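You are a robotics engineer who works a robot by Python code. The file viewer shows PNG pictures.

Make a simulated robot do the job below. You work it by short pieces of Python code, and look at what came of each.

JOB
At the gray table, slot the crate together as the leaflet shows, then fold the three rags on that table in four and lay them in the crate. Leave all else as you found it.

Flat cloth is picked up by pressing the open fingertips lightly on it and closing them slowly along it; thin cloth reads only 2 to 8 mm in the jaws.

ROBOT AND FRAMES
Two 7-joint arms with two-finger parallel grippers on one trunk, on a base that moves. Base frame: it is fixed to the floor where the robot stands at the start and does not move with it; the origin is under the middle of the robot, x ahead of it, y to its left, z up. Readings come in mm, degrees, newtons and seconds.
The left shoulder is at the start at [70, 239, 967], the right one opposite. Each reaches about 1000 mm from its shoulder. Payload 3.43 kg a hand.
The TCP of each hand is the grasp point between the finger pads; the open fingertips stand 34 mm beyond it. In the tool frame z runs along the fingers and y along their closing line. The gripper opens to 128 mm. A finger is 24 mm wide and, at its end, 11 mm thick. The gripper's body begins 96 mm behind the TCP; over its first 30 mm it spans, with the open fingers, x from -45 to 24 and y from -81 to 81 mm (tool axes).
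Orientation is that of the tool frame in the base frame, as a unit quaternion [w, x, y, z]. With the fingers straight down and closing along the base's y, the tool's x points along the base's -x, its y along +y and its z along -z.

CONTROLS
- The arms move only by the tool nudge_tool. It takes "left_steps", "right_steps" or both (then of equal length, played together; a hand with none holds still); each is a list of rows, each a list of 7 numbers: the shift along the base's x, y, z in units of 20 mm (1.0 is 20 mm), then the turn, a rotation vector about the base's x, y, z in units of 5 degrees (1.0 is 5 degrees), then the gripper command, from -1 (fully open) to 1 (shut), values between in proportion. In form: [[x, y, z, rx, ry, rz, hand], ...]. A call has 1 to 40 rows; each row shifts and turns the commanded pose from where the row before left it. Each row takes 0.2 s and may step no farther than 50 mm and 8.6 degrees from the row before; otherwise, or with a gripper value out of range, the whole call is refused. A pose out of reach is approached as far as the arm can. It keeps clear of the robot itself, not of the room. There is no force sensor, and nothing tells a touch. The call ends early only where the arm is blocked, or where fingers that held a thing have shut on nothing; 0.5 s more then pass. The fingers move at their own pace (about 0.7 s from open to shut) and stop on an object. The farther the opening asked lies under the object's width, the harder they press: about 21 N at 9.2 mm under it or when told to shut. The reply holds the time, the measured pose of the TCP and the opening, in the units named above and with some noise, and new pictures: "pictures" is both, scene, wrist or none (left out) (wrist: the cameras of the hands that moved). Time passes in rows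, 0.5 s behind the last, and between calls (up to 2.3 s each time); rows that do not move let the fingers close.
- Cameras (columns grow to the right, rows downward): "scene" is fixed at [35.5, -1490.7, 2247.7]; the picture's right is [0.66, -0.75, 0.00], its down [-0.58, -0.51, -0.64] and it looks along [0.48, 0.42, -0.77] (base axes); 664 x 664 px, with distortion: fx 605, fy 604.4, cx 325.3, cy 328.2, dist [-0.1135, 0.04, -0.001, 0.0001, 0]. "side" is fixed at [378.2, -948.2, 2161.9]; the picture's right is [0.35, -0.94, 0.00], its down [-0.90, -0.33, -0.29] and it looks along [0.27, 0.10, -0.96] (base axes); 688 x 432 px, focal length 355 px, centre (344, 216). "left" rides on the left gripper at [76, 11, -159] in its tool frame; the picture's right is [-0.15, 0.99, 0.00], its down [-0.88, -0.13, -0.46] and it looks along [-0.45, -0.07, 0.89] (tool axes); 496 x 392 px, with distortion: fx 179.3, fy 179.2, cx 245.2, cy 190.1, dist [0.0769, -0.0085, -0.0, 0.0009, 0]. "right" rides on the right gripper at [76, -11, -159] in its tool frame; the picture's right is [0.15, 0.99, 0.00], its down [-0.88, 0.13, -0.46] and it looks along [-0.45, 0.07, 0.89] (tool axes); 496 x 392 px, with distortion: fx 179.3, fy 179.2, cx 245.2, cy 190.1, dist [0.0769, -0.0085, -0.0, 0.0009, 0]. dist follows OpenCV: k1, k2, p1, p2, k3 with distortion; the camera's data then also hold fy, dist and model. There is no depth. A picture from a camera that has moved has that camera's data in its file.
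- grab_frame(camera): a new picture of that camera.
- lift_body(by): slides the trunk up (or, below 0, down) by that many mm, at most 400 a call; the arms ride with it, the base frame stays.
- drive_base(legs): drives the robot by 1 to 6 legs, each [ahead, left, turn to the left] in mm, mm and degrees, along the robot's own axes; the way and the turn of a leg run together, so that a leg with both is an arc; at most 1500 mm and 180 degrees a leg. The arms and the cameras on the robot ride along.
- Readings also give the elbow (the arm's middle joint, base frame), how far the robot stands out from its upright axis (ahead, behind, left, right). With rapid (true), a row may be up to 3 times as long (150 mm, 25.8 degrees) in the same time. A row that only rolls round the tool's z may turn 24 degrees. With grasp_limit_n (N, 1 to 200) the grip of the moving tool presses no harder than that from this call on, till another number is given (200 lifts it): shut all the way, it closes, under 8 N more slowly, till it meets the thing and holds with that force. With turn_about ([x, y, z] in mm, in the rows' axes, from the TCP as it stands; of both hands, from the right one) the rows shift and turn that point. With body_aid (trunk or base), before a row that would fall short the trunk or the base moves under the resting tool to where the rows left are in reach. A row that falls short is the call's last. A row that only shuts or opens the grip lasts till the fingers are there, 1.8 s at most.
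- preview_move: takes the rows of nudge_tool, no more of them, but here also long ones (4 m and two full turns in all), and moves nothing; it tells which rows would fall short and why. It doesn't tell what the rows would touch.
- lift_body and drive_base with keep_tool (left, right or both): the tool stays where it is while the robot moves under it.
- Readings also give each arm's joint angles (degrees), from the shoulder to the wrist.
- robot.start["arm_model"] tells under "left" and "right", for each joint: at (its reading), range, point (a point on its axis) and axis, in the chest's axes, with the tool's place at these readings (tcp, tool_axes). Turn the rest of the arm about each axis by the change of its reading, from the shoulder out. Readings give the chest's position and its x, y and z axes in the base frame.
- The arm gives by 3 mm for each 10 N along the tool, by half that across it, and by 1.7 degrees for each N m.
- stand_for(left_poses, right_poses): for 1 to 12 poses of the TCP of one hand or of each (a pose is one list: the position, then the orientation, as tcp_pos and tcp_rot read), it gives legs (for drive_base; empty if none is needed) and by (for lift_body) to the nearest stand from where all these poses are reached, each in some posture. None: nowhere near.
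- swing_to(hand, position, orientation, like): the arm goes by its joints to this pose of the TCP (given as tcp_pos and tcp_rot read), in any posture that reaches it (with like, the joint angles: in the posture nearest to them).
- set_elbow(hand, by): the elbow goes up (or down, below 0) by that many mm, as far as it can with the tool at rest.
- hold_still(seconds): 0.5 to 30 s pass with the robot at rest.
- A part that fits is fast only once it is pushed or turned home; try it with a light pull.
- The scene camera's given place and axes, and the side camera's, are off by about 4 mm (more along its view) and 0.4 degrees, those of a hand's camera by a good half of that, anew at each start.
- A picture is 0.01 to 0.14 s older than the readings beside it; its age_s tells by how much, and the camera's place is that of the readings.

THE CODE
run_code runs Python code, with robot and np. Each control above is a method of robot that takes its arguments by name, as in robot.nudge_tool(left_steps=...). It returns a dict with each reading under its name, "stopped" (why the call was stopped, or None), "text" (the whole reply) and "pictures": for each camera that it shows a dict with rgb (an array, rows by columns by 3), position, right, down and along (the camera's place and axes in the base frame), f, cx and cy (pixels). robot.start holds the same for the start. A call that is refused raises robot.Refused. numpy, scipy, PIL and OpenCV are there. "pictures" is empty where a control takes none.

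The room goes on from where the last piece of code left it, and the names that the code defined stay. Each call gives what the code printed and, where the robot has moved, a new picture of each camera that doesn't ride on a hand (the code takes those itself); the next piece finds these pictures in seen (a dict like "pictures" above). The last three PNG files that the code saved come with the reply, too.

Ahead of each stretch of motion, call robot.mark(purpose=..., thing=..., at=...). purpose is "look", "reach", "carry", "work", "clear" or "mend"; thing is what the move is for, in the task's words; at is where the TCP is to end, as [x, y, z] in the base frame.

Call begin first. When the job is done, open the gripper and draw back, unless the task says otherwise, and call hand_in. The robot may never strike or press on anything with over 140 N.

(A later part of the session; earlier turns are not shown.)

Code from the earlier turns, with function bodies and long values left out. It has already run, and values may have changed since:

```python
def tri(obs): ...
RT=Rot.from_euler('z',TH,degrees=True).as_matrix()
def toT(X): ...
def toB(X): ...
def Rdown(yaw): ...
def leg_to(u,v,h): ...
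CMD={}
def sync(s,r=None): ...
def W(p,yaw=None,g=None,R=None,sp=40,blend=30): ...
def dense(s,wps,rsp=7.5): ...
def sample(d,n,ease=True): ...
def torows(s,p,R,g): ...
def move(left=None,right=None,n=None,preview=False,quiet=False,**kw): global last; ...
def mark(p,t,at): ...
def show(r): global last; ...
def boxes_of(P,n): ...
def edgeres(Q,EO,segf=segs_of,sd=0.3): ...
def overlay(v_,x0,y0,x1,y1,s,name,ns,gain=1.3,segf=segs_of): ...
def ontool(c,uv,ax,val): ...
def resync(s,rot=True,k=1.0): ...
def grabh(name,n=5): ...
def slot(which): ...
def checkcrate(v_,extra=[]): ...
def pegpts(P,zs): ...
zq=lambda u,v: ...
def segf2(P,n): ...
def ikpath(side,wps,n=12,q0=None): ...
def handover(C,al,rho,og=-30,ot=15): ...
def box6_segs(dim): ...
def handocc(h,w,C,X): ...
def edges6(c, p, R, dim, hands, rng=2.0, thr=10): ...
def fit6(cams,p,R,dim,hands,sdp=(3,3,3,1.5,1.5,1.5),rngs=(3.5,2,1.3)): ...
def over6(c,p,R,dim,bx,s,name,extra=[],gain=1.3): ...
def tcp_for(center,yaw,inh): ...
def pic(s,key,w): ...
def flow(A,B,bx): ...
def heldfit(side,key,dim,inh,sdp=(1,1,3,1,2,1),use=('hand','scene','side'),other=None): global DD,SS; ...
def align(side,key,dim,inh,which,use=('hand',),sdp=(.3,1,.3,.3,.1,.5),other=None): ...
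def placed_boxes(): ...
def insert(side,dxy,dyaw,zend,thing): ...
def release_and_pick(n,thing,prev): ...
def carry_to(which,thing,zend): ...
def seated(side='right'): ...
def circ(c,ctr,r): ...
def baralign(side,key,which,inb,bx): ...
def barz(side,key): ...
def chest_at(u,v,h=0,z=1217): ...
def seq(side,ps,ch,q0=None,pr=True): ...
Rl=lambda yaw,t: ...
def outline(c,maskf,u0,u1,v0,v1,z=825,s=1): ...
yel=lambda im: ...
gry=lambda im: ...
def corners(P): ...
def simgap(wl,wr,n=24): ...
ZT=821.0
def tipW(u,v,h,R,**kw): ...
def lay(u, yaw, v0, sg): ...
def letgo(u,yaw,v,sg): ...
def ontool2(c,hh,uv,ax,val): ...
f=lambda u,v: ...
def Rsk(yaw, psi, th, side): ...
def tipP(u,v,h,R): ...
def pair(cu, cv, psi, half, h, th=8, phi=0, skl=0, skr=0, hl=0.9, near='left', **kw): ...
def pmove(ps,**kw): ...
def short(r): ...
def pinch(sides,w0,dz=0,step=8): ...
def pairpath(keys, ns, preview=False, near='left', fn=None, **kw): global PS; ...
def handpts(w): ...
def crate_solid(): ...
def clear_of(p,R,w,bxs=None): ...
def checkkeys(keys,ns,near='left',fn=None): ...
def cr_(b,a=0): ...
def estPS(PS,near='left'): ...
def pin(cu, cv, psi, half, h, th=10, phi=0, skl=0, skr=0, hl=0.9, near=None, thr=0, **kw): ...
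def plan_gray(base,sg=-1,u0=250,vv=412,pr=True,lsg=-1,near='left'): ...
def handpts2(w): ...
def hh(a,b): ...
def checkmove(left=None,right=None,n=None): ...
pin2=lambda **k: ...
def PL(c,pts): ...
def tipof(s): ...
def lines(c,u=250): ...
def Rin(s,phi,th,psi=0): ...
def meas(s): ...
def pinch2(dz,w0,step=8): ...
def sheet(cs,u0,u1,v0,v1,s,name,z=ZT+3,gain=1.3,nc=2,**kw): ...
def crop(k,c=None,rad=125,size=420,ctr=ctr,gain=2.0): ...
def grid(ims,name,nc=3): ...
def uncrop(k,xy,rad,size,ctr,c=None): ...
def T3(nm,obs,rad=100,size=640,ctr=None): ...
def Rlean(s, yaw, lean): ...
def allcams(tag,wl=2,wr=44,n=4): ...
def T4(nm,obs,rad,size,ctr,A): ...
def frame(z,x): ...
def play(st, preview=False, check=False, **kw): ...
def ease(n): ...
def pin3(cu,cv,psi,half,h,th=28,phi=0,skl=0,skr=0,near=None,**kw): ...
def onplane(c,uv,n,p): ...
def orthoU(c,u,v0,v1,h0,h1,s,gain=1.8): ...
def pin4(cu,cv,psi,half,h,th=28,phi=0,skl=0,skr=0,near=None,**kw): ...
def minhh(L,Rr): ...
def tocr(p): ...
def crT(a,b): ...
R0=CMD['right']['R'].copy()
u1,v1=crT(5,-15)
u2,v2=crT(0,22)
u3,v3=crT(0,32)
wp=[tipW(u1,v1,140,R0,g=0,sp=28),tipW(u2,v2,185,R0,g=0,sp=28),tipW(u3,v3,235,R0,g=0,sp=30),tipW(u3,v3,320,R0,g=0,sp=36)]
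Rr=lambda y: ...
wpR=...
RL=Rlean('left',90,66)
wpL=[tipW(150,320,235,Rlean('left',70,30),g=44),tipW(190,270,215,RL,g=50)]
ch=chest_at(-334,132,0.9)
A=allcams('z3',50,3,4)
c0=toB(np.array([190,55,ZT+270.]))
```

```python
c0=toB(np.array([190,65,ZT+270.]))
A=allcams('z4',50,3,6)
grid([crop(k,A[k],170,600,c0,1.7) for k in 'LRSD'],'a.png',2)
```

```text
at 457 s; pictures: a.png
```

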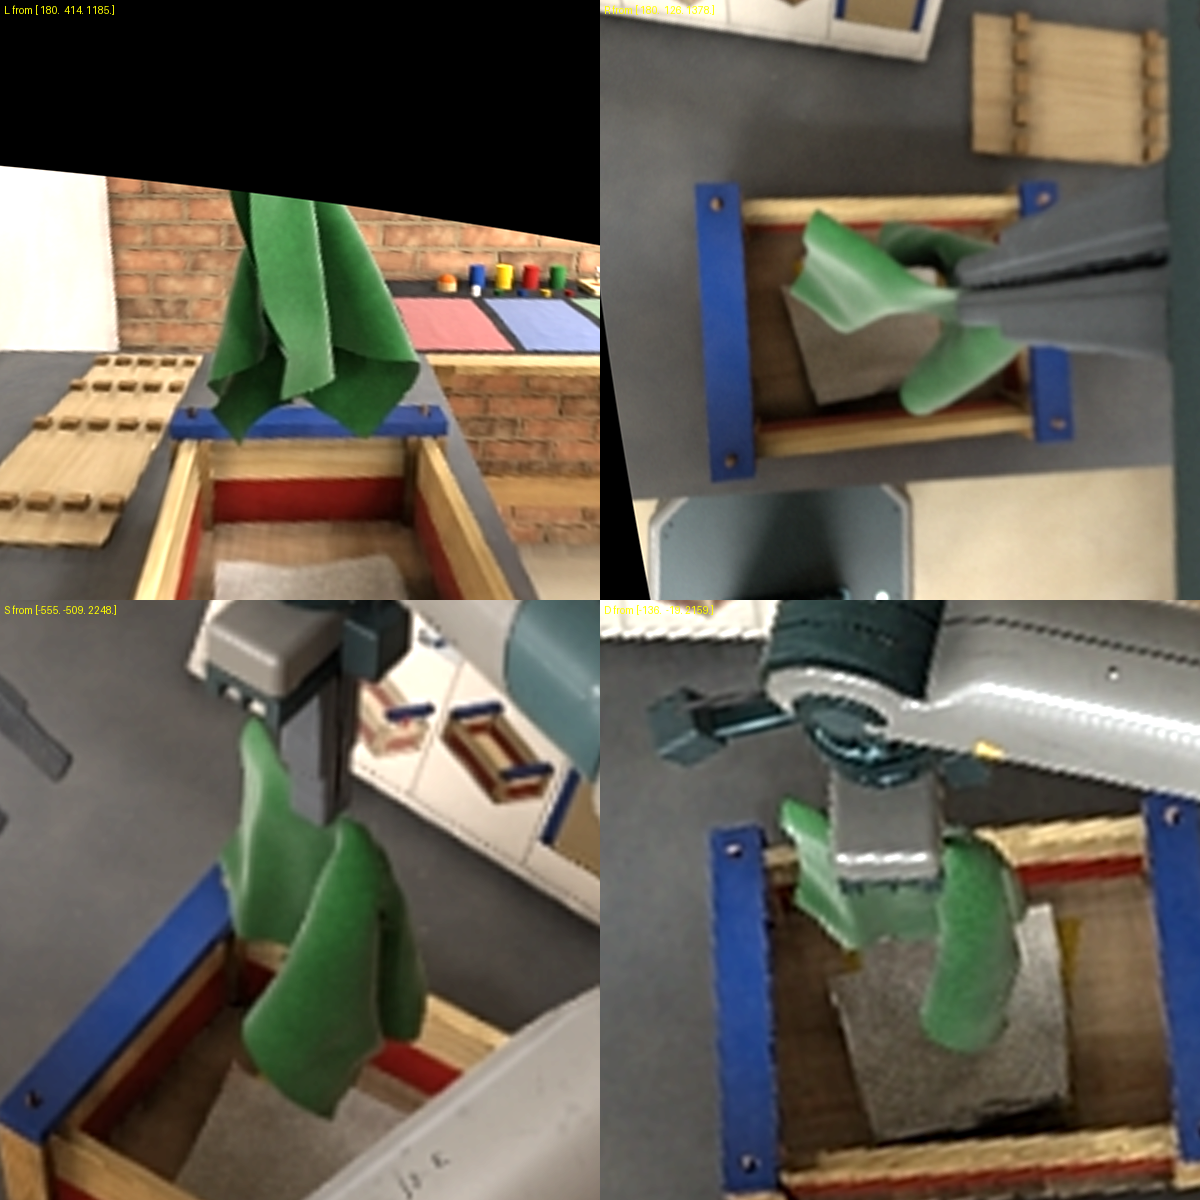

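```python
a=(170,600,c0,A)
T4('near long corner',[('L',(368,437)),('S',(333,515))],*a)
T4('flap corner',[('L',(281,398)),('R',(192,288))],*a)
T4('flap corner',[('L',(281,398)),('S',(222,262))],*a)
T4('flap corner',[('L',(281,398)),('R',(192,288)),('S',(222,262)),('D',(196,296))],*a)
T4('flap edge',[('L',(334,378)),('R',(245,332)),('S',(243,340)),('D',(255,348))],*a)
T4('flap top',[('R',(218,210)),('S',(250,118)),('D',(186,200))],*a)
T4('near bulge',[('L',(419,365)),('S',(244,440)),('R',(305,405))],*a)
grid([crop(k,A[k],90,600,toB(np.array([200,95,ZT+270.])),1.7) for k in 'LRSD'],'a.png',2)
```

```text
near long corner [145.   7. 156.] [[-0.6, -0.2], [-0.4, 0.4]]
flap corner [198. 125. 236.] [[-0.1, 0.0], [-0.1, -0.0]]
flap corner [200. 132. 241.] [[-2.0, -0.9], [-0.7, 1.0]]
flap corner [199. 128. 242.] [[-2.0, -2.5], [1.8, -2.5], [0.5, 1.6], [-0.3, 0.8]]
flap edge [171.  92. 233.] [[-0.2, 0.3], [0.2, -0.2], [-0.2, -0.6], [0.4, 0.5]]
flap top [218. 118. 364.] [[-1.6, -2.2], [1.0, -0.4], [0.0, 0.0]]
near bulge [120.  51. 225.] [[-1.0, 1.0], [-0.0, -0.4], [-1.5, 0.3]]
at 457 s; pictures: a.png
```

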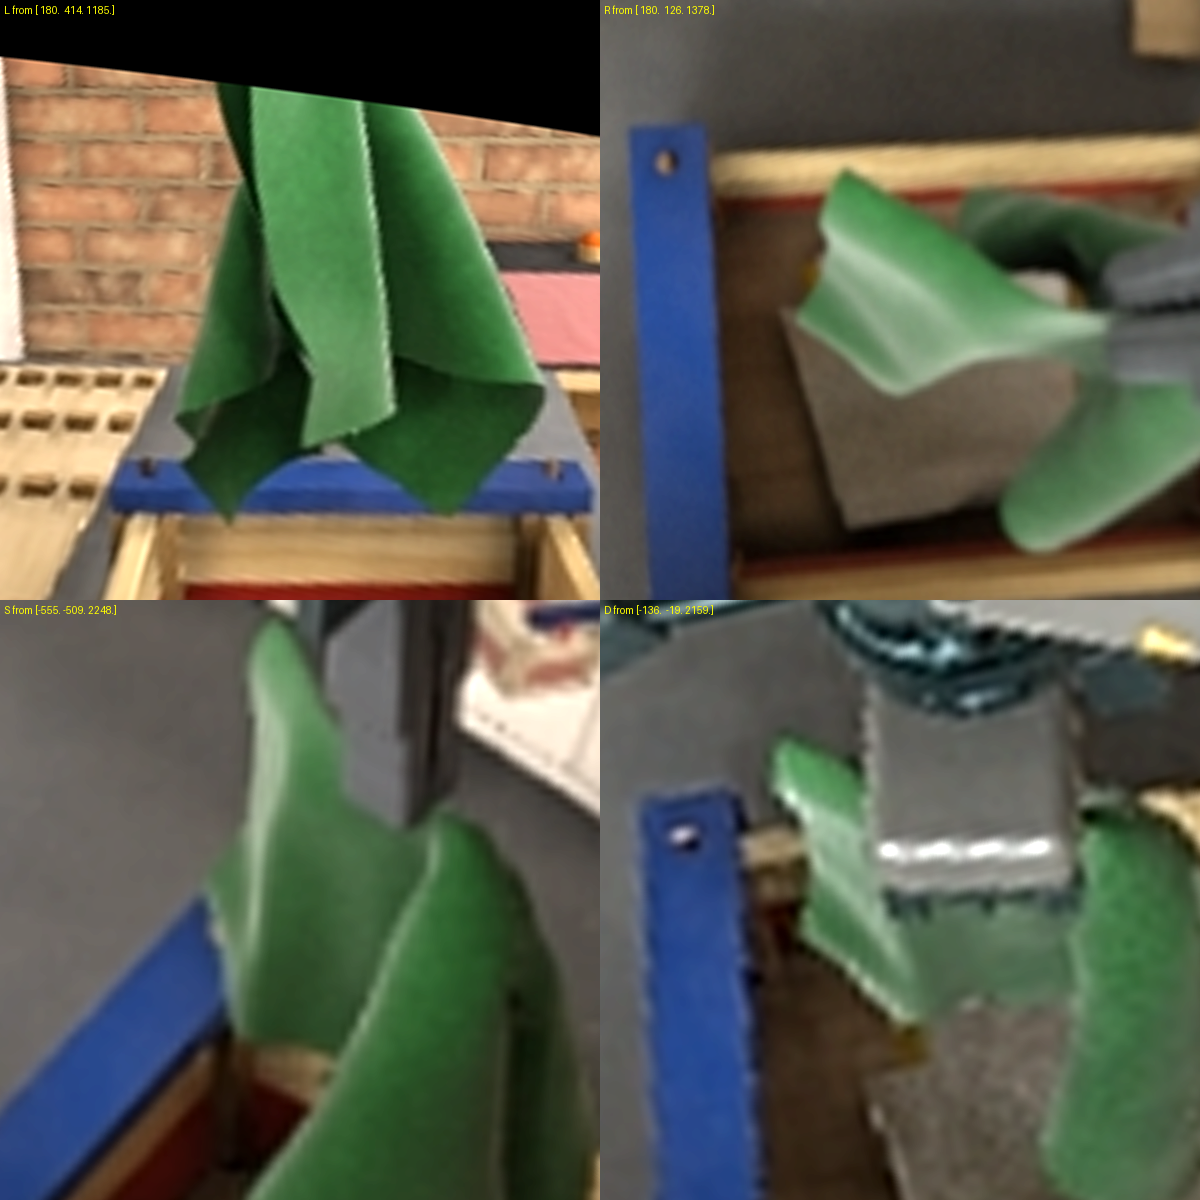

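```python
RL=Rlean('left',72,86); dz_=RT.T@RL[:,2]
tgt=np.array([187,109,246.])
pre=tgt-dz_*62
wpL=[tipW(*(tgt-dz_*115+[0,0,-8]),Rlean('left',78,80),g=50),tipW(*pre,RL,g=50)]
checkmove(wpL)
r=move(wpL,preview=True)
q=seq('left',[(str(i),w['p'],w['R']) for i,w in enumerate(wpL+[tipW(*tgt,RL)])],ch)
```

```text
5 rows (hands, crate, table): [(231, 112, 210), (208, 108, 221), (187, 108, 222), (154, 112, 216), (140, 114, 213)]
5 rows: every row is in reach
   left 0 [78, 51, -88, 96, -16, 57, -91] err 0.0 [  17.  690. 1156.]
   left 1 [74, 44, -86, 94, -13, 59, -94] err 0.0 [  46.  655. 1131.]
   left 2 [74, 40, -87, 98, -14, 50, -93] err 0.0 [  64.  631. 1123.]
at 457 s; pictures: scene, side
```

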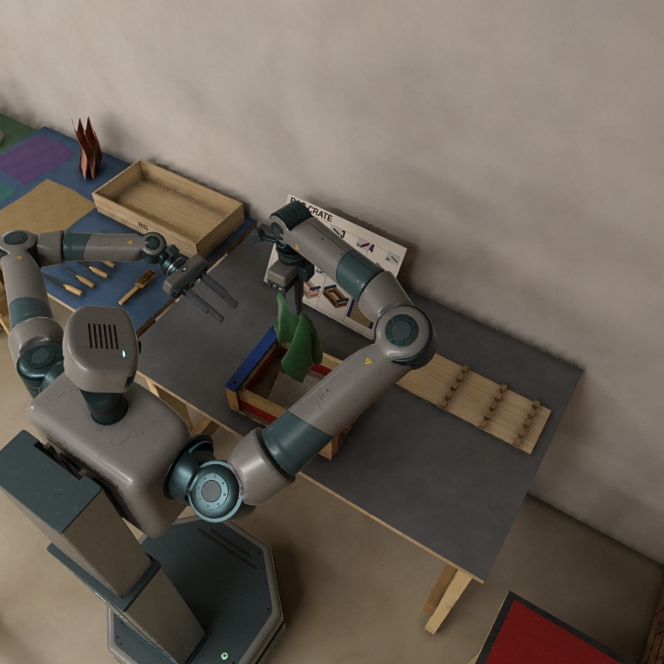

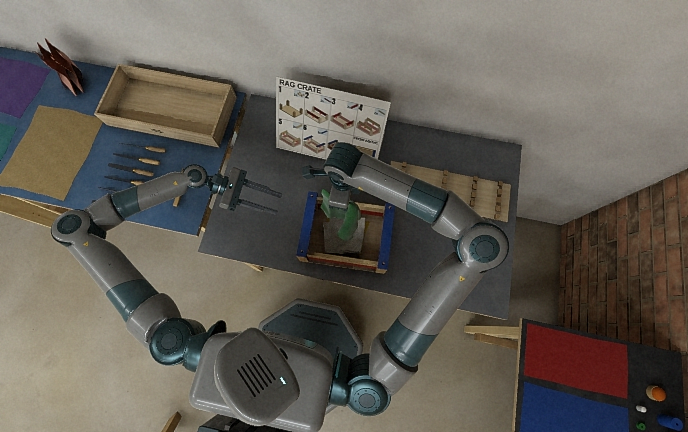

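```python
mark('reach','green rag corner',tipW(*tgt,RL)['p'])
r=move(wpL)
A0=A
A=allcams('z5',50,3,4)
c1=toB(np.array([200,100,ZT+250.]))
grid([crop(k,A[k],90,600,c1,1.7) for k in 'LRSD'],'a.png',2)
```

```text
left T [ 216.1  200.7 1073.7] yaw 73.65 tilt 85.98 w 49.0 q [75, 45, -87, 95, -12, 59, -95] elb [  42.  655. 1137.]
right T [ 189.    50.8 1215.6] yaw -90.01 tilt 0.16 w 1.9 q [120, 27, -93, 103, -62, 94, -13] elb [  80. -270. 1414.]
robot [-334.  132.] 0.9 chest z 1218.0 t 458.3 stopped: None
 err left [-0.5  0.6  0. ] [0.05 0.1  0.05]
at 458 s; pictures: scene, side, a.png
```

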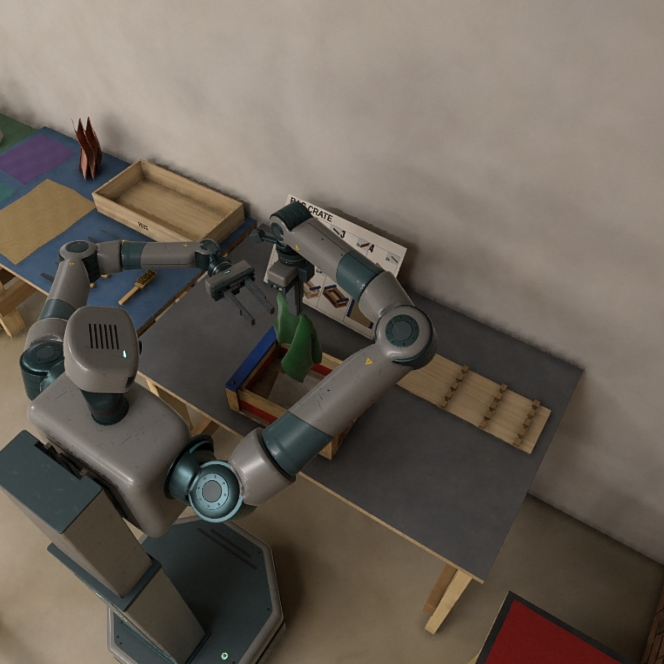

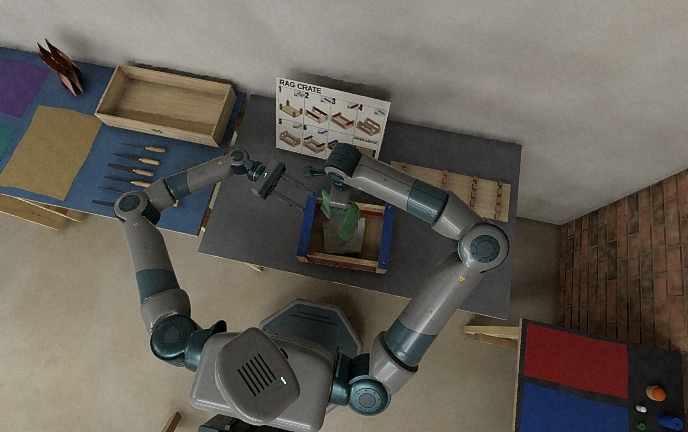

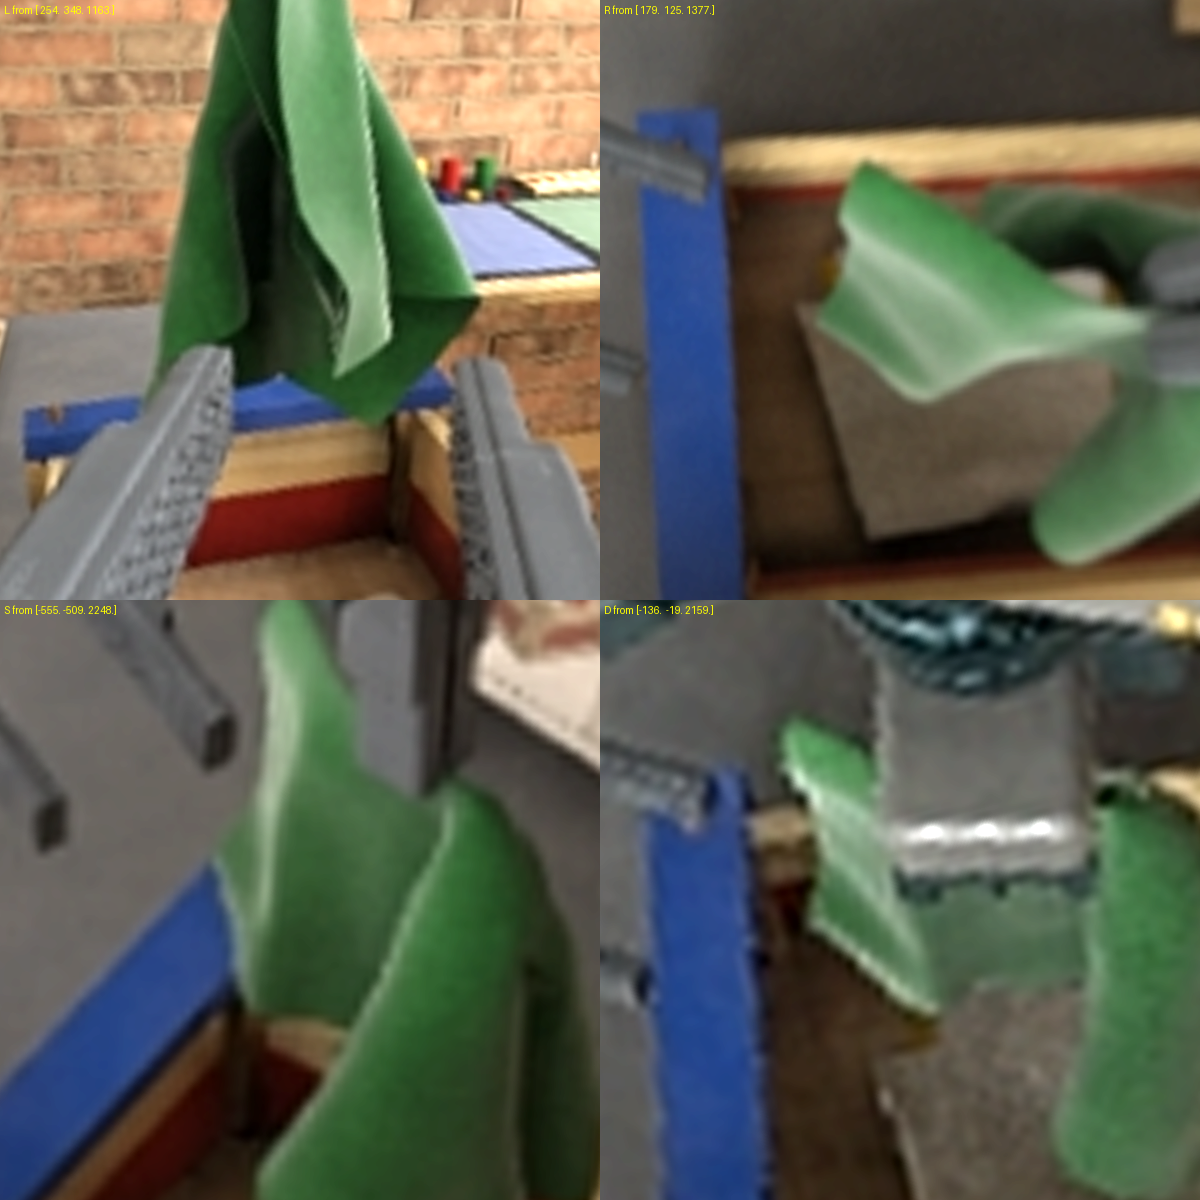

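```python
c1=toB(np.array([195,110,ZT+265.]))
i1=crop('L',A['L'],50,600,c1,2.2); i0=crop('L0',A0['L'],50,600,c1,2.2)
grid([i1,i0],'a.png',2)
a=(90,600,toB(np.array([200,100,ZT+250.])),A)
T4('K2',[('L',(336,376)),('R',(216,322))],*a)
T4('bend',[('L',(390,338)),('R',(320,403))],*a)
```

```text
K2 [194. 125. 235.] [[0.4, -0.0], [0.3, 0.2]]
bend [168.  92. 232.] [[-0.0, 0.0], [-0.0, -0.0]]
at 458 s; pictures: a.png
```

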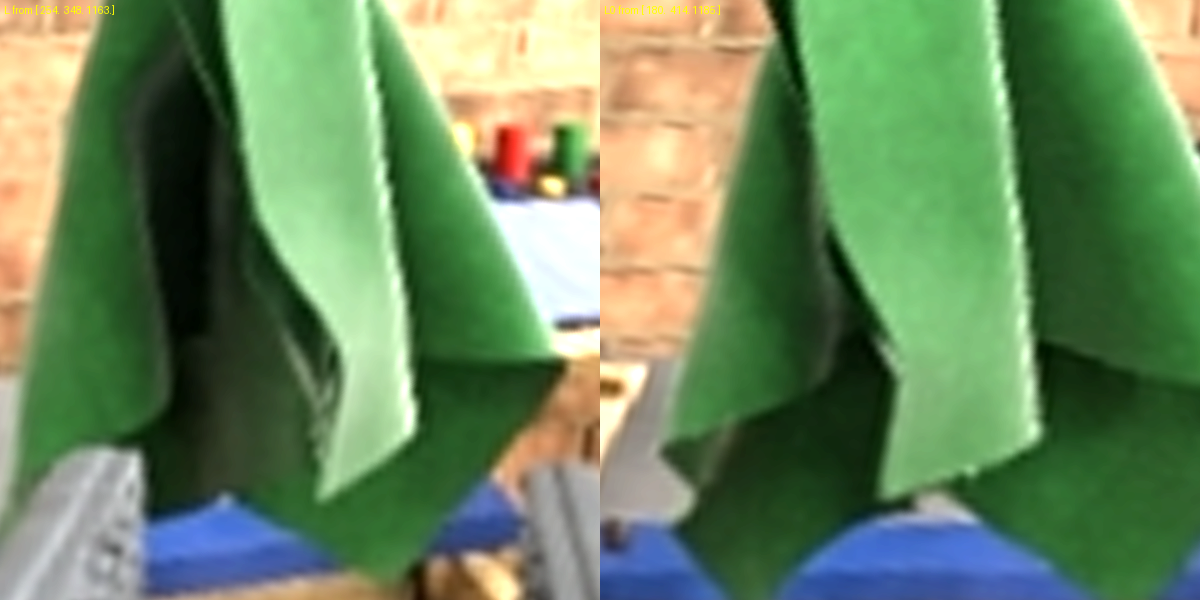

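```python
AA={'L':A['L'],'O':A0['L']}
def hemmatch(pnew,poly,rad=50,size=600,ctr=c1):
    best=None
    P=np.array(poly,float)
    for i in range(len(P)-1):
        for t in np.linspace(0,1,30):
            q=P[i]*(1-t)+P[i+1]*t
            X,e=tri([uncrop('L',pnew,rad,size,ctr,AA['L']),uncrop('O',q,rad,size,ctr,AA['O'])])
            e=np.abs(e).sum()
            if best is None or e<best[0]: best=(e,toT(X)-[0,0,ZT],q)
    print(pnew,'->',best[1].round(),round(best[0],2),best[2].round())
front=[(190,0),(208,110),(225,210),(262,290),(300,375),(283,497)]
for p in[(235,80),(255,210),(300,285),(340,350),(332,430),(320,498)]: hemmatch(p,front)
print()
sec=[(170,0),(207,110),(222,200),(230,262),(295,378),(330,430),(370,475)]
for p in[(195,60),(225,140),(245,260),(280,335),(315,410),(318,465)]: hemmatch(p,sec)
```

```text
(235, 80) -> [209. 126. 305.] 0.09 [204.  83.]
(255, 210) -> [206. 126. 285.] 0.21 [225. 210.]
(300, 285) -> [200. 131. 274.] 0.13 [259. 284.]
(340, 350) -> [195. 136. 265.] 0.12 [290. 352.]
(332, 430) -> [195. 131. 250.] 0.16 [292. 430.]
(320, 498) -> [197. 130. 238.] 0.0 [283. 497.]

(195, 60) -> [212. 113. 306.] 0.4 [189.  57.]
(225, 140) -> [209. 117. 294.] 0.03 [212. 138.]
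(245, 260) -> [206. 118. 275.] 0.09 [229. 256.]
(280, 335) -> [200. 115. 261.] 0.18 [270. 334.]
(315, 410) -> [192. 109. 244.] 0.02 [318. 412.]
(318, 465) -> [184.  80. 221.] 0.02 [367. 472.]
at 458 s; pictures: none, as the robot has not moved
```

```python
dv=np.array([dz_[0],dz_[1]])/np.linalg.norm(dz_[:2]); nv=np.array([-dv[1],dv[0]]); print(dv,nv)
def ND(n,d,h): q=nv*n+dv*d; return (q[0],q[1],h)
K2=np.array([196,128.]); n0=K2@nv; d0=K2@dv; print(n0,d0)
g=34
wp=[tipW(*ND(n0+8-g/2,d0-14,246.5),RL,g=g,sp=20,blend=3),tipW(*ND(n0+7.5-g/2,d0+5,245.5),RL,g=g,sp=14,blend=3),tipW(*ND(n0-1.5-g/2,d0+11,245),RL,g=g,sp=12,blend=3),tipW(*ND(n0-3-g/2,d0+24,244.5),RL,g=g,sp=12,blend=3)]
r=move(wp,n=6)
A=allcams('z6',g,3,4)
grid([crop(k,A[k],70,600,toB(np.array([190,110,ZT+255.])),1.8) for k in 'LRSD'],'a.png',2)
```

```text
[-0.30901699 -0.95105652] [ 0.95105652 -0.30901699]
146.8529019138568 -182.30256498326935
left T [ 179.2  143.4 1067.7] yaw 74.34 tilt 86.05 w 33.8 q [74, 43, -88, 103, -13, 48, -94] elb [  53.  640. 1129.]
right T [ 188.9   50.6 1215.5] yaw -90.01 tilt 0.16 w 1.9 q [120, 27, -93, 103, -62, 94, -13] elb [  80. -270. 1414.]
robot [-334.  132.] 0.9 chest z 1218.2 t 460.2 stopped: None
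 err left [-0.9 -0.2 -0.2] [ 0.01  0.18 -0.13]
at 460 s; pictures: scene, side, a.png
```

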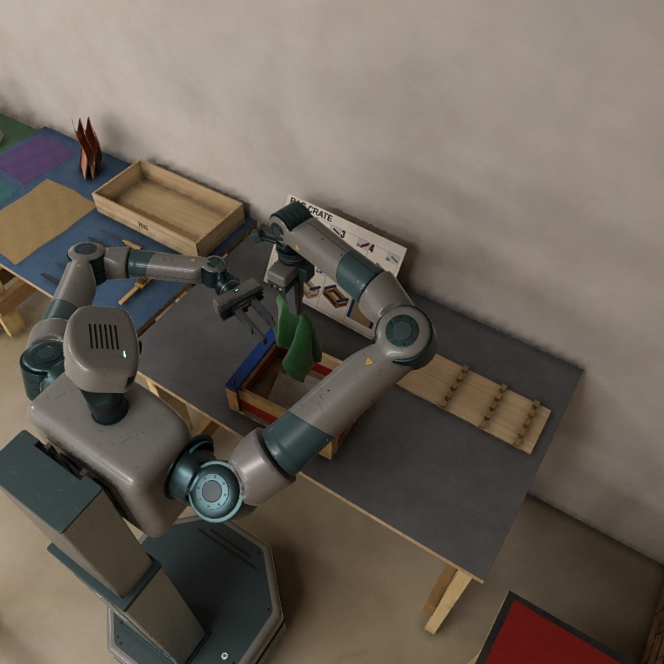

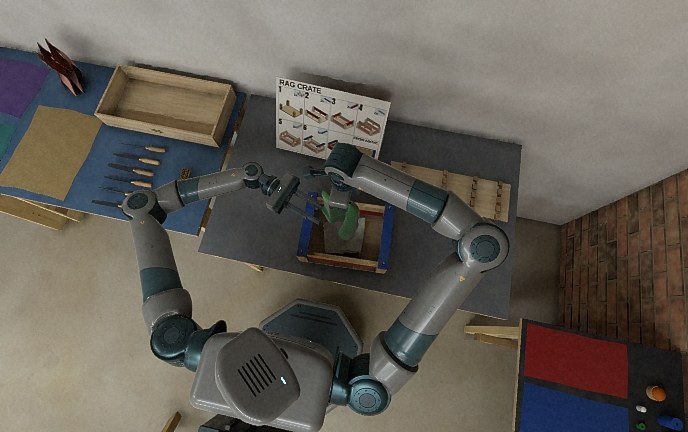

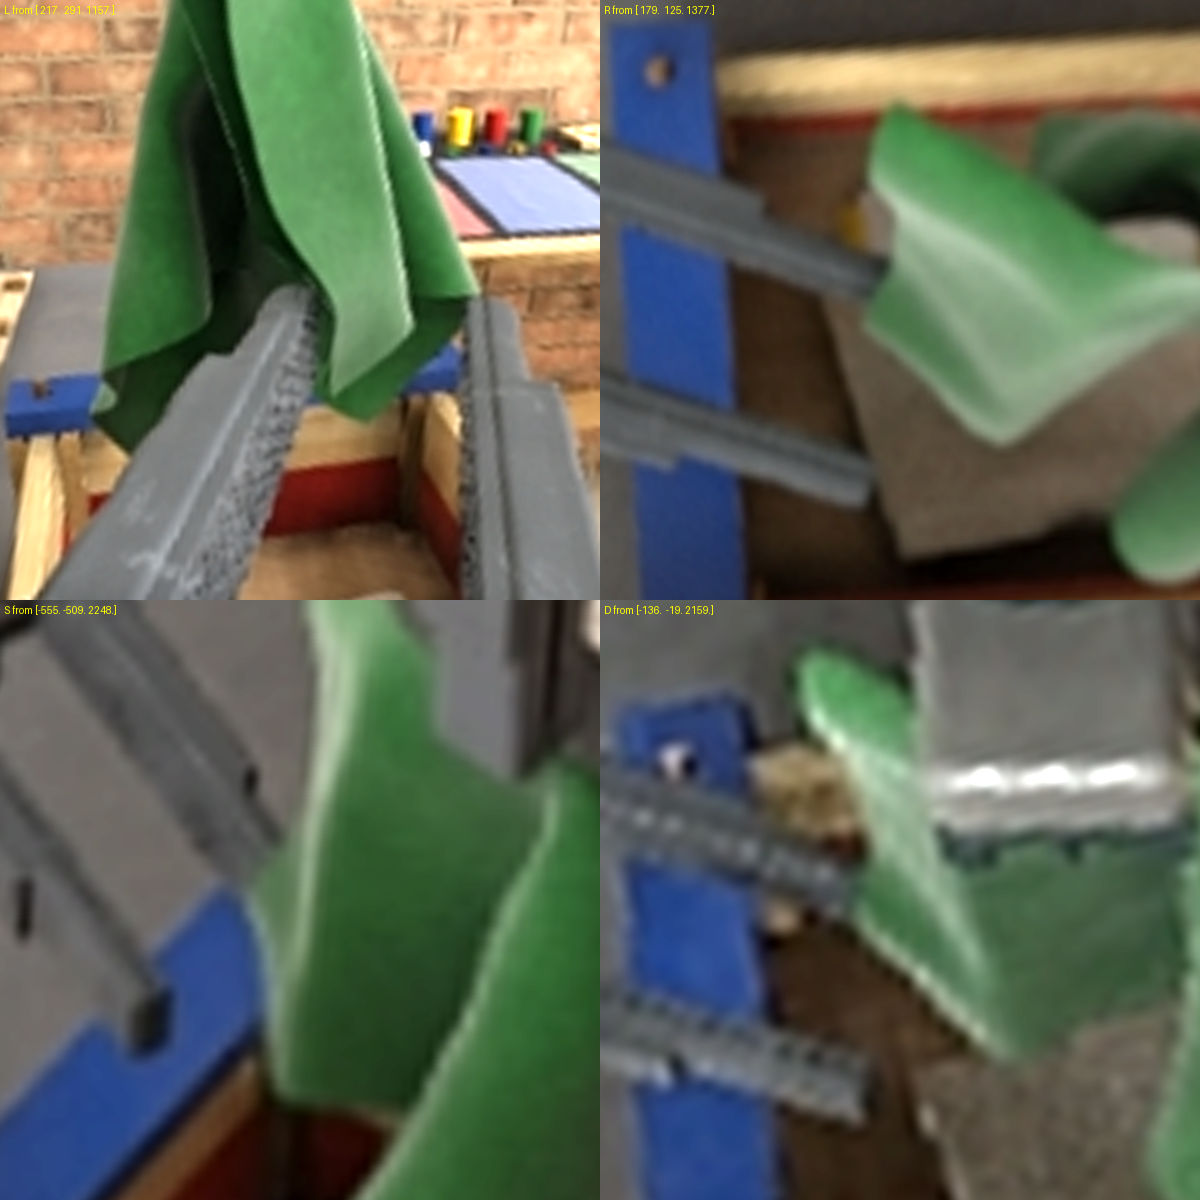

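```python
a=(70,600,toB(np.array([190,110,ZT+255.])),A)
def rel(X,s='left'):
    t=tipof(s)-[0,0,ZT]; return ((RT.T@CMD[s]['R']).T@(X-t)).round(1)
for nm,o in(('K2',[('L',(332,396)),('R',(262,322))]),('bend',[('L',(413,326)),('R',(398,443))]),('hem kink',[('L',(335,315)),('R',(290,275))])):
    X=T4(nm,o,*a); print('   tool',rel(X))
print(tipof('left')-[0,0,ZT])
```

```text
K2 [184. 118. 234.] [[-0.7, 0.1], [-0.5, -0.2]]
   tool [-11.7 -11.9 -10.5]
bend [155.  84. 234.] [[-0.2, 0.0], [-0.1, -0.1]]
   tool [-8.8  5.8 31. ]
hem kink [189. 114. 253.] [[-6.2, 0.7], [-4.2, -1.9]]
   tool [  8.2 -17.9  -8.9]
[169.56246181 111.3549835  244.5       ]
at 460 s; pictures: none, as the robot has not moved
```

```python
Rt=RT.T@RL
p0=CMD['left']['p'].copy()
wp=[W(p0+Rt@np.array([-3,6,0.]),R=RL,g=g,sp=10,blend=3),W(p0+Rt@np.array([-3,11,12.]),R=RL,g=g,sp=10,blend=3)]
r=move(wp,n=3)
A=allcams('z7',g,3,4)
cc=toB(np.array([178,100,ZT+250.]))
grid([crop(k,A[k],70,600,cc,1.8) for k in 'LRSD'],'a.png',2)
```

```text
left T [ 165.4  135.2 1064.2] yaw 75.24 tilt 86.11 w 33.8 q [74, 43, -88, 105, -14, 46, -94] elb [  51.  640. 1125.]
right T [ 189.1   50.3 1215.5] yaw -90.09 tilt 0.16 w 1.9 q [120, 27, -93, 103, -62, 94, -13] elb [  80. -270. 1414.]
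robot [-334.  132.] 0.9 chest z 1218.2 t 461.4 stopped: None
 err left [-0.6 -0.6  0.2] [-0.04  0.24  0.05]
at 461 s; pictures: scene, side, a.png
```

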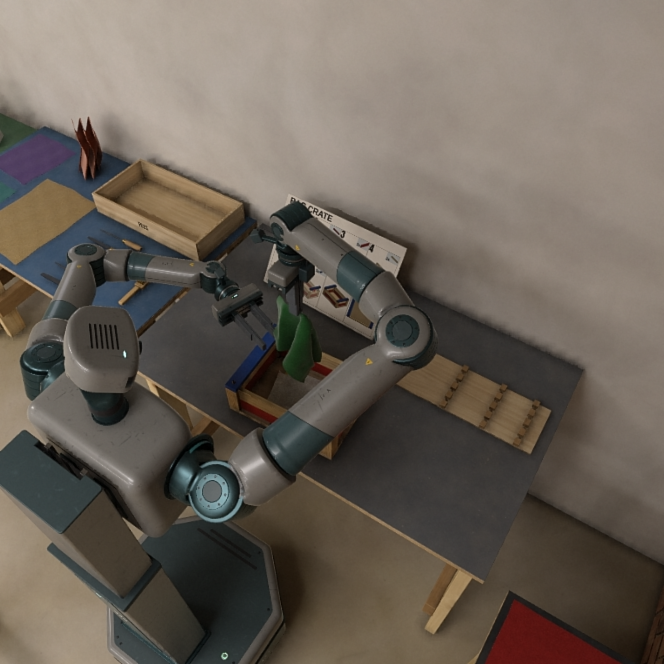

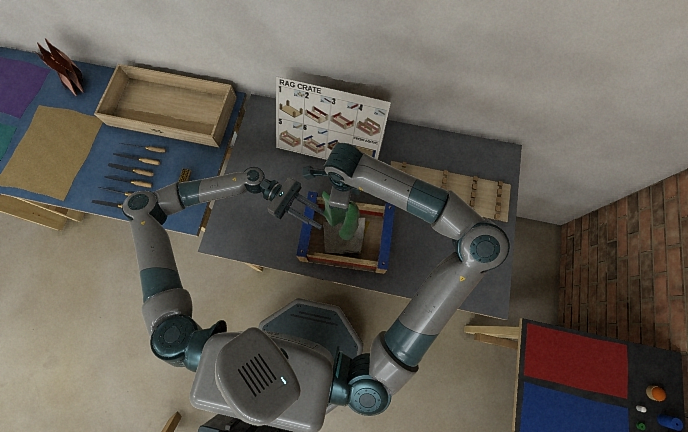

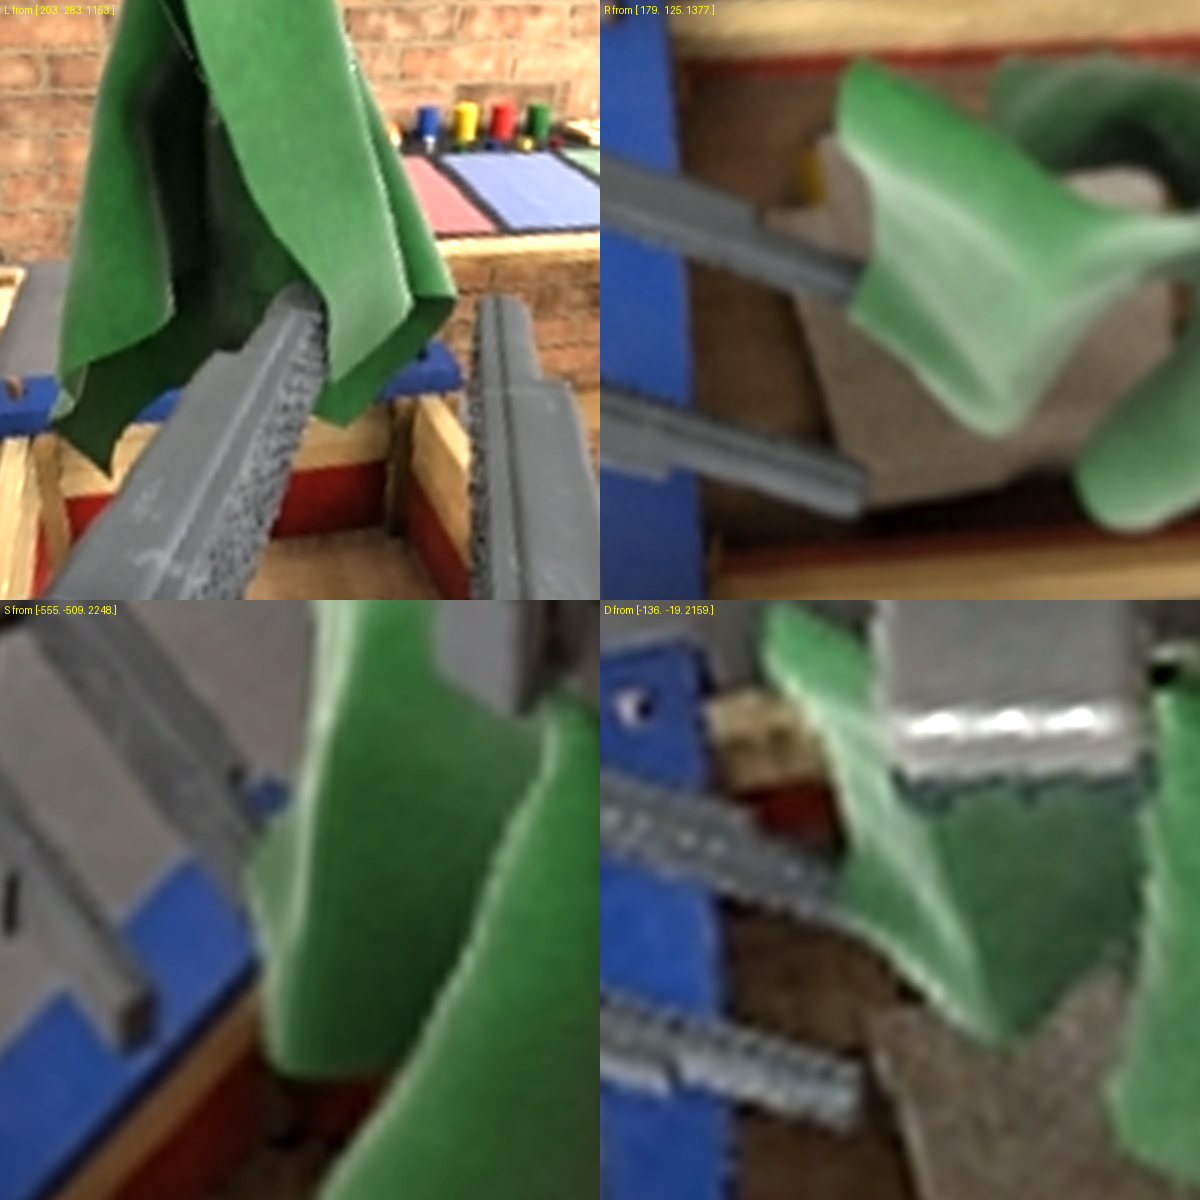

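```python
a=(70,600,cc,A)
for nm,o in(('K2',[('L',(329,388)),('R',(249,315))]),('bend',[('L',(412,305)),('R',(393,435))])):
    X=T4(nm,o,*a); print('   tool',rel(X))
ct=toB(tipof('left')+Rt@np.array([0,-12,0]))
grid([crop(k,A[k],30,600,ct,2.0) for k in 'LR'],'a.png',2)
```

```text
K2 [173. 111. 232.] [[-0.6, 0.1], [-0.4, -0.2]]
   tool [ -9.2 -14.7 -12.1]
bend [144.  76. 236.] [[-0.2, 0.1], [-0.2, -0.1]]
   tool [-2.9  2.1 30.1]
at 461 s; pictures: a.png
```

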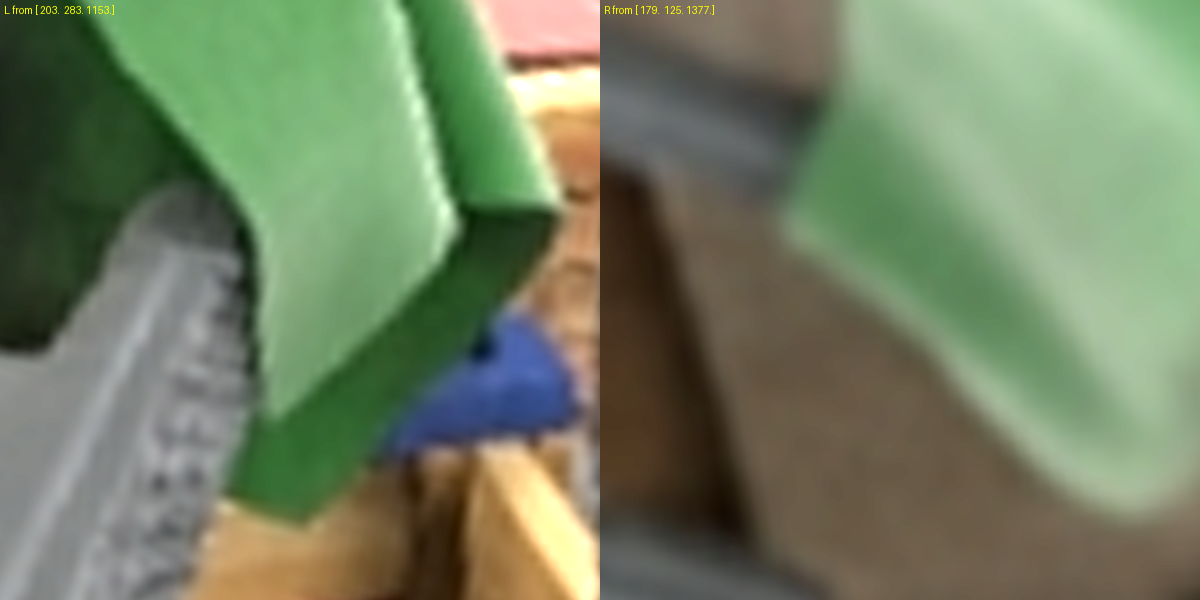

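```python
p0=CMD['left']['p'].copy()
ps=[p0+Rt@np.array([0,y,z]) for y,z in((-4,0.5),(-8,1.5),(-13,2.5),(-14,2.5),(-14,2.5))]
gs=[34.,26.,17.,0.,0.]
r=robot.nudge_tool(left_steps=torows('left',ps,[RL]*5,gs)); CMD['left']={'p':ps[-1],'R':RL,'g':0.}; show(r)
A=allcams('z8',1,3,4)
ct=toB(tipof('left'))
grid([crop(k,A[k],60,600,ct,1.8) for k in 'LRSD'],'a.png',2)
```

```text
left T [ 177.8  128.6 1064.6] yaw 72.81 tilt 85.92 w 1.9 q [74, 41, -88, 103, -14, 46, -94] elb [  59.  630. 1125.]
right T [ 188.9   50.5 1215.5] yaw -90.01 tilt 0.16 w 1.9 q [120, 27, -93, 103, -62, 94, -13] elb [  80. -270. 1414.]
robot [-334.  132.] 0.9 chest z 1218.2 t 462.6 stopped: None
at 463 s; pictures: scene, side, a.png
```

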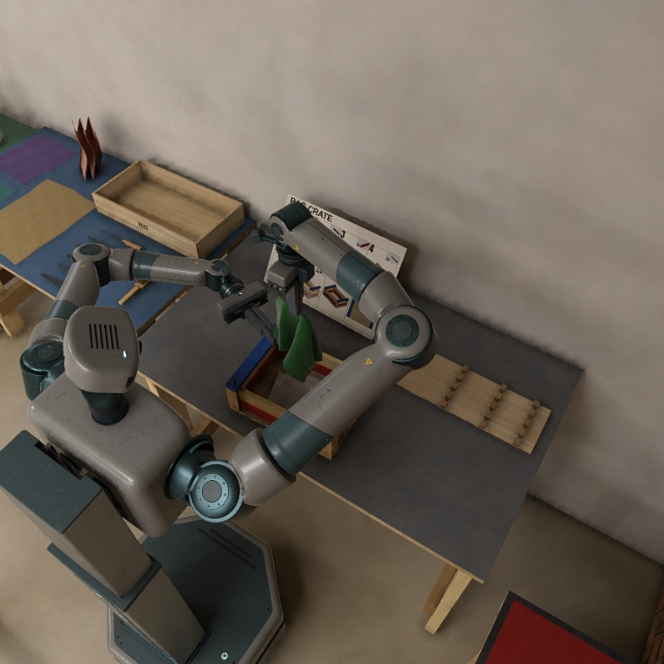

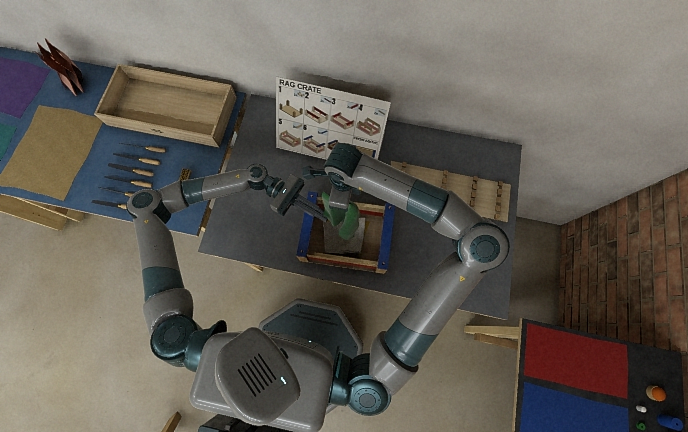

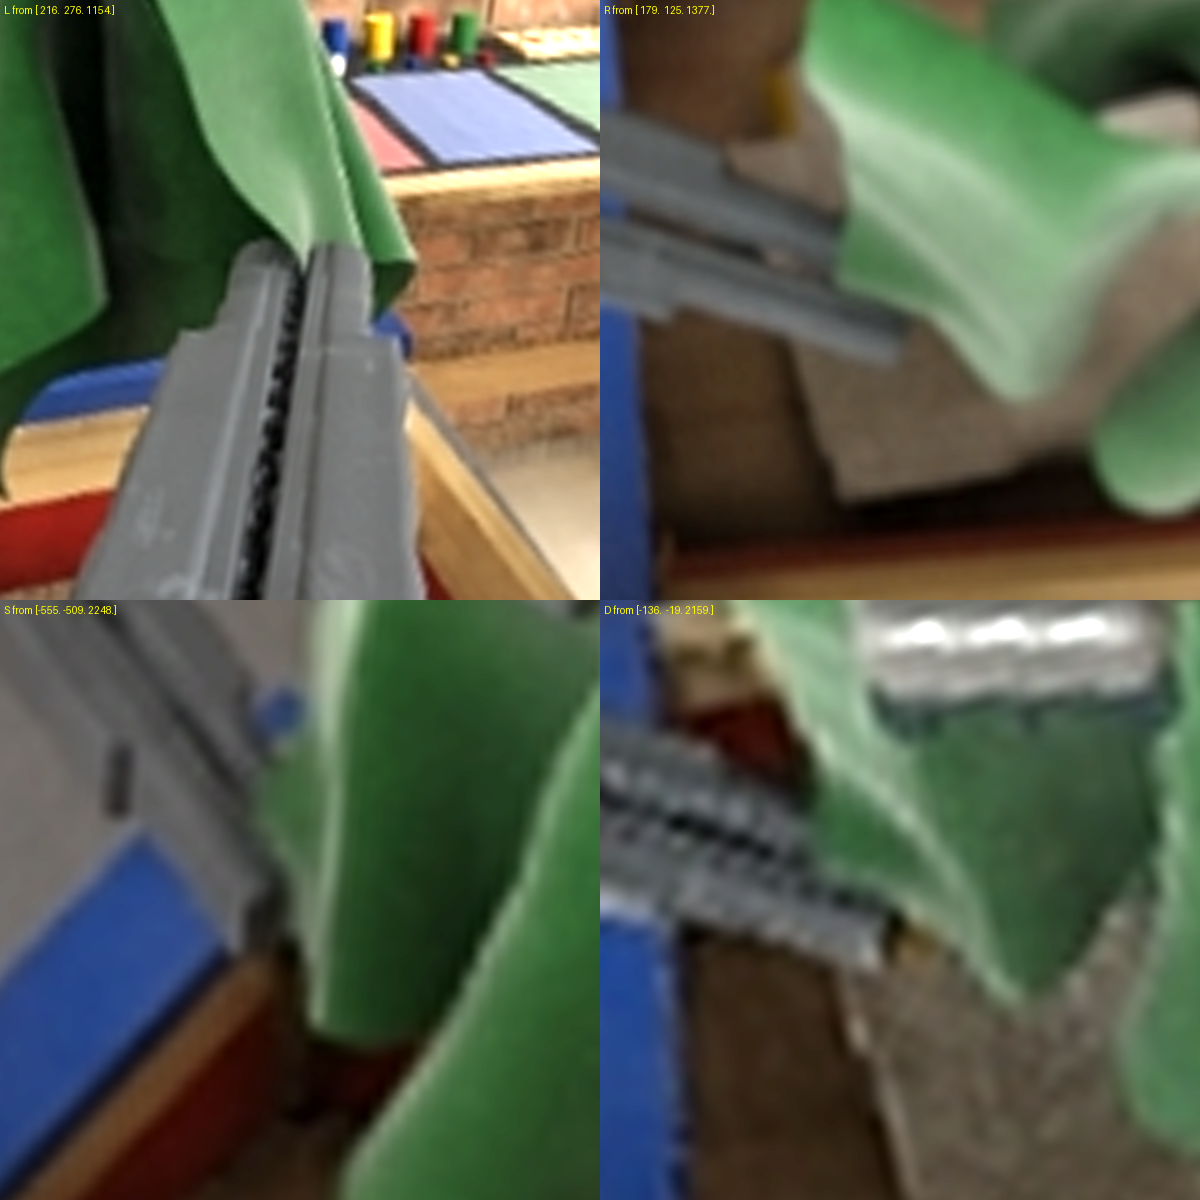

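```python
leg=leg_to(-337,384,0); print(leg)
mark('carry','green rag',CMD['left']['p']+[0,252,0])
r=robot.drive_base(legs=[leg]); show(r)
for s in('left','right'): sync(s); resync(s)
print(CMD['left']['p'],CMD['right']['p'])
```

```text
[-1.5016651206679377, 251.5983271025911, -0.9000000000000002]
left T [ 176.9  372.5 1064.4] yaw 71.36 tilt 86.09 w 1.9 q [74, 41, -88, 103, -14, 46, -94] elb [  66.  874. 1125.]
right T [ 186.7  294.2 1215.7] yaw -90.98 tilt 0.00 w 1.9 q [120, 27, -93, 103, -62, 94, -13] elb [  73.  -26. 1414.]
robot [-338.  385.] -0.4 chest z 1218.2 t 465.1 stopped: None
resync left [-0.46  0.49 -1.1 ] [ 0.11  0.07 -0.12]
resync right [-0.   -0.48  0.04] [-0.    0.06  0.  ]
[ 176.47349393  372.96189059 1063.30125542] [ 186.66392132  293.70451177 1215.74395921]
at 465 s; pictures: scene, side
```

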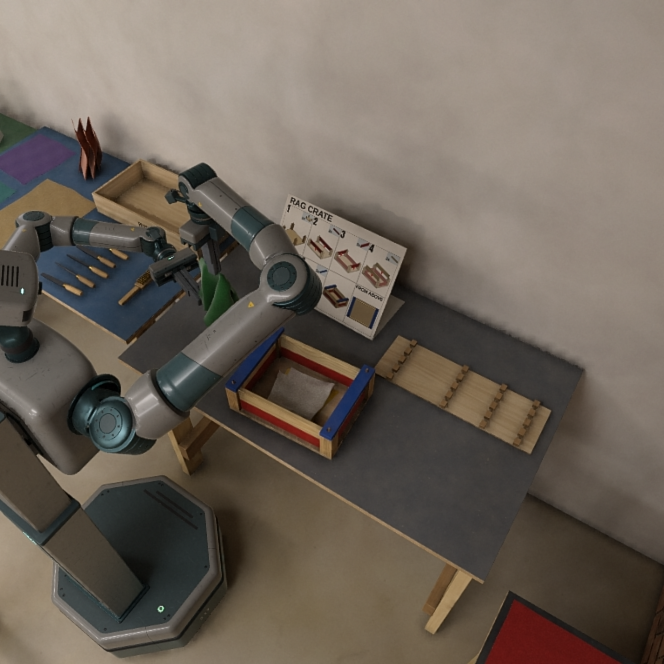

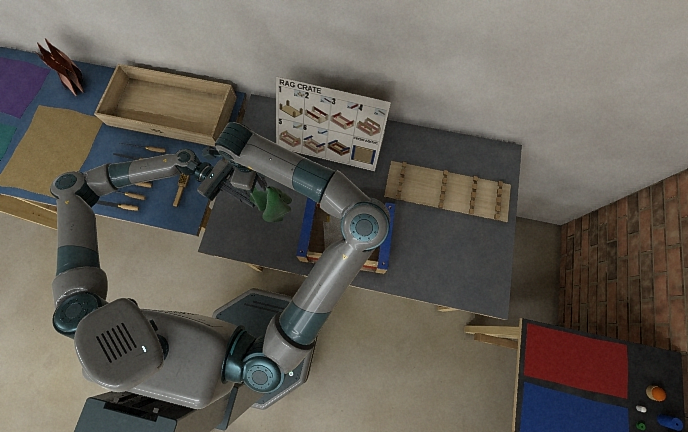

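```python
ch=chest_at(-338,385,-0.4)
L1=[tipW(170,415,280,Rlean('left',78,80),g=0),tipW(182,455,340,Rlean('left',85,68),g=0),tipW(190,468,395,Rlean('left',90,55),g=0)]
R1=[tipW(187,325,355,Rdown(270),g=0),tipW(188,348,372,Rlean('right',270,8),g=0)]
print(minhh(L1,R1)); checkmove(L1,R1)
ds={s:dense(s,w) for s,w in(('left',L1),('right',R1))}; sm={s:sample(d,10) for s,d in ds.items()}
print([round(np.linalg.norm((sm['left'][0][i]+34*(RT.T@sm['left'][1][i][:,2]))-(sm['right'][0][i]+34*(RT.T@sm['right'][1][i][:,2])))) for i in range(10)])
r=move(L1,R1,preview=True)
L2=[tipW(195,462,435,Rlean('left',90,20),g=0)]
R2=[tipW(189,320,385,Rlean('right',270,18),g=44),tipW(192,270,290,Rlean('right',270,50),g=44),tipW(195,275,215,Rlean('right',270,70),g=44)]
q=seq('left',[(str(i),w['p'],w['R']) for i,w in enumerate(L1+L2)],ch)
q=seq('right',[(str(i),w['p'],w['R']) for i,w in enumerate(R1+R2)],ch)
```

```text
96.67941405937214
7 rows (hands, crate, table): [(106, 201, 216), (100, 240, 242), (97, 267, 276), (98, 272, 311), (101, 279, 342), (103, 286, 368), (105, 289, 370)]
[128, 123, 121, 119, 118, 118, 119, 119, 121, 122]
7 rows: every row is in reach
   left 0 [82, 52, -90, 110, -17, 44, -86] err 0.0 [  21.  943. 1177.]
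   left 1 [100, 57, -97, 114, -27, 43, -65] err 0.0 [  -9.  967. 1260.]
   left 2 [118, 54, -103, 112, -35, 49, -45] err 0.0 [ -18.  954. 1339.]
   left 3 [136, 33, -111, 99, -42, 74, -31] err 0.0 [   4.  832. 1480.]
   right 0 [119, 24, -93, 101, -62, 93, -13] err 0.0 [  86.    4. 1413.]
   right 1 [118, 25, -90, 101, -61, 89, -13] err 0.0 [  84.   -7. 1406.]
   right 2 [115, 34, -86, 104, -59, 84, -17] err 0.0 [  65.  -67. 1381.]
   right 3 [92, 58, -82, 115, -55, 57, -40] err 0.0 [ -15. -199. 1232.]
   right 4 [67, 61, -74, 112, -41, 45, -68] err 0.0 [ -50. -212. 1134.]
at 467 s; pictures: scene, side
```

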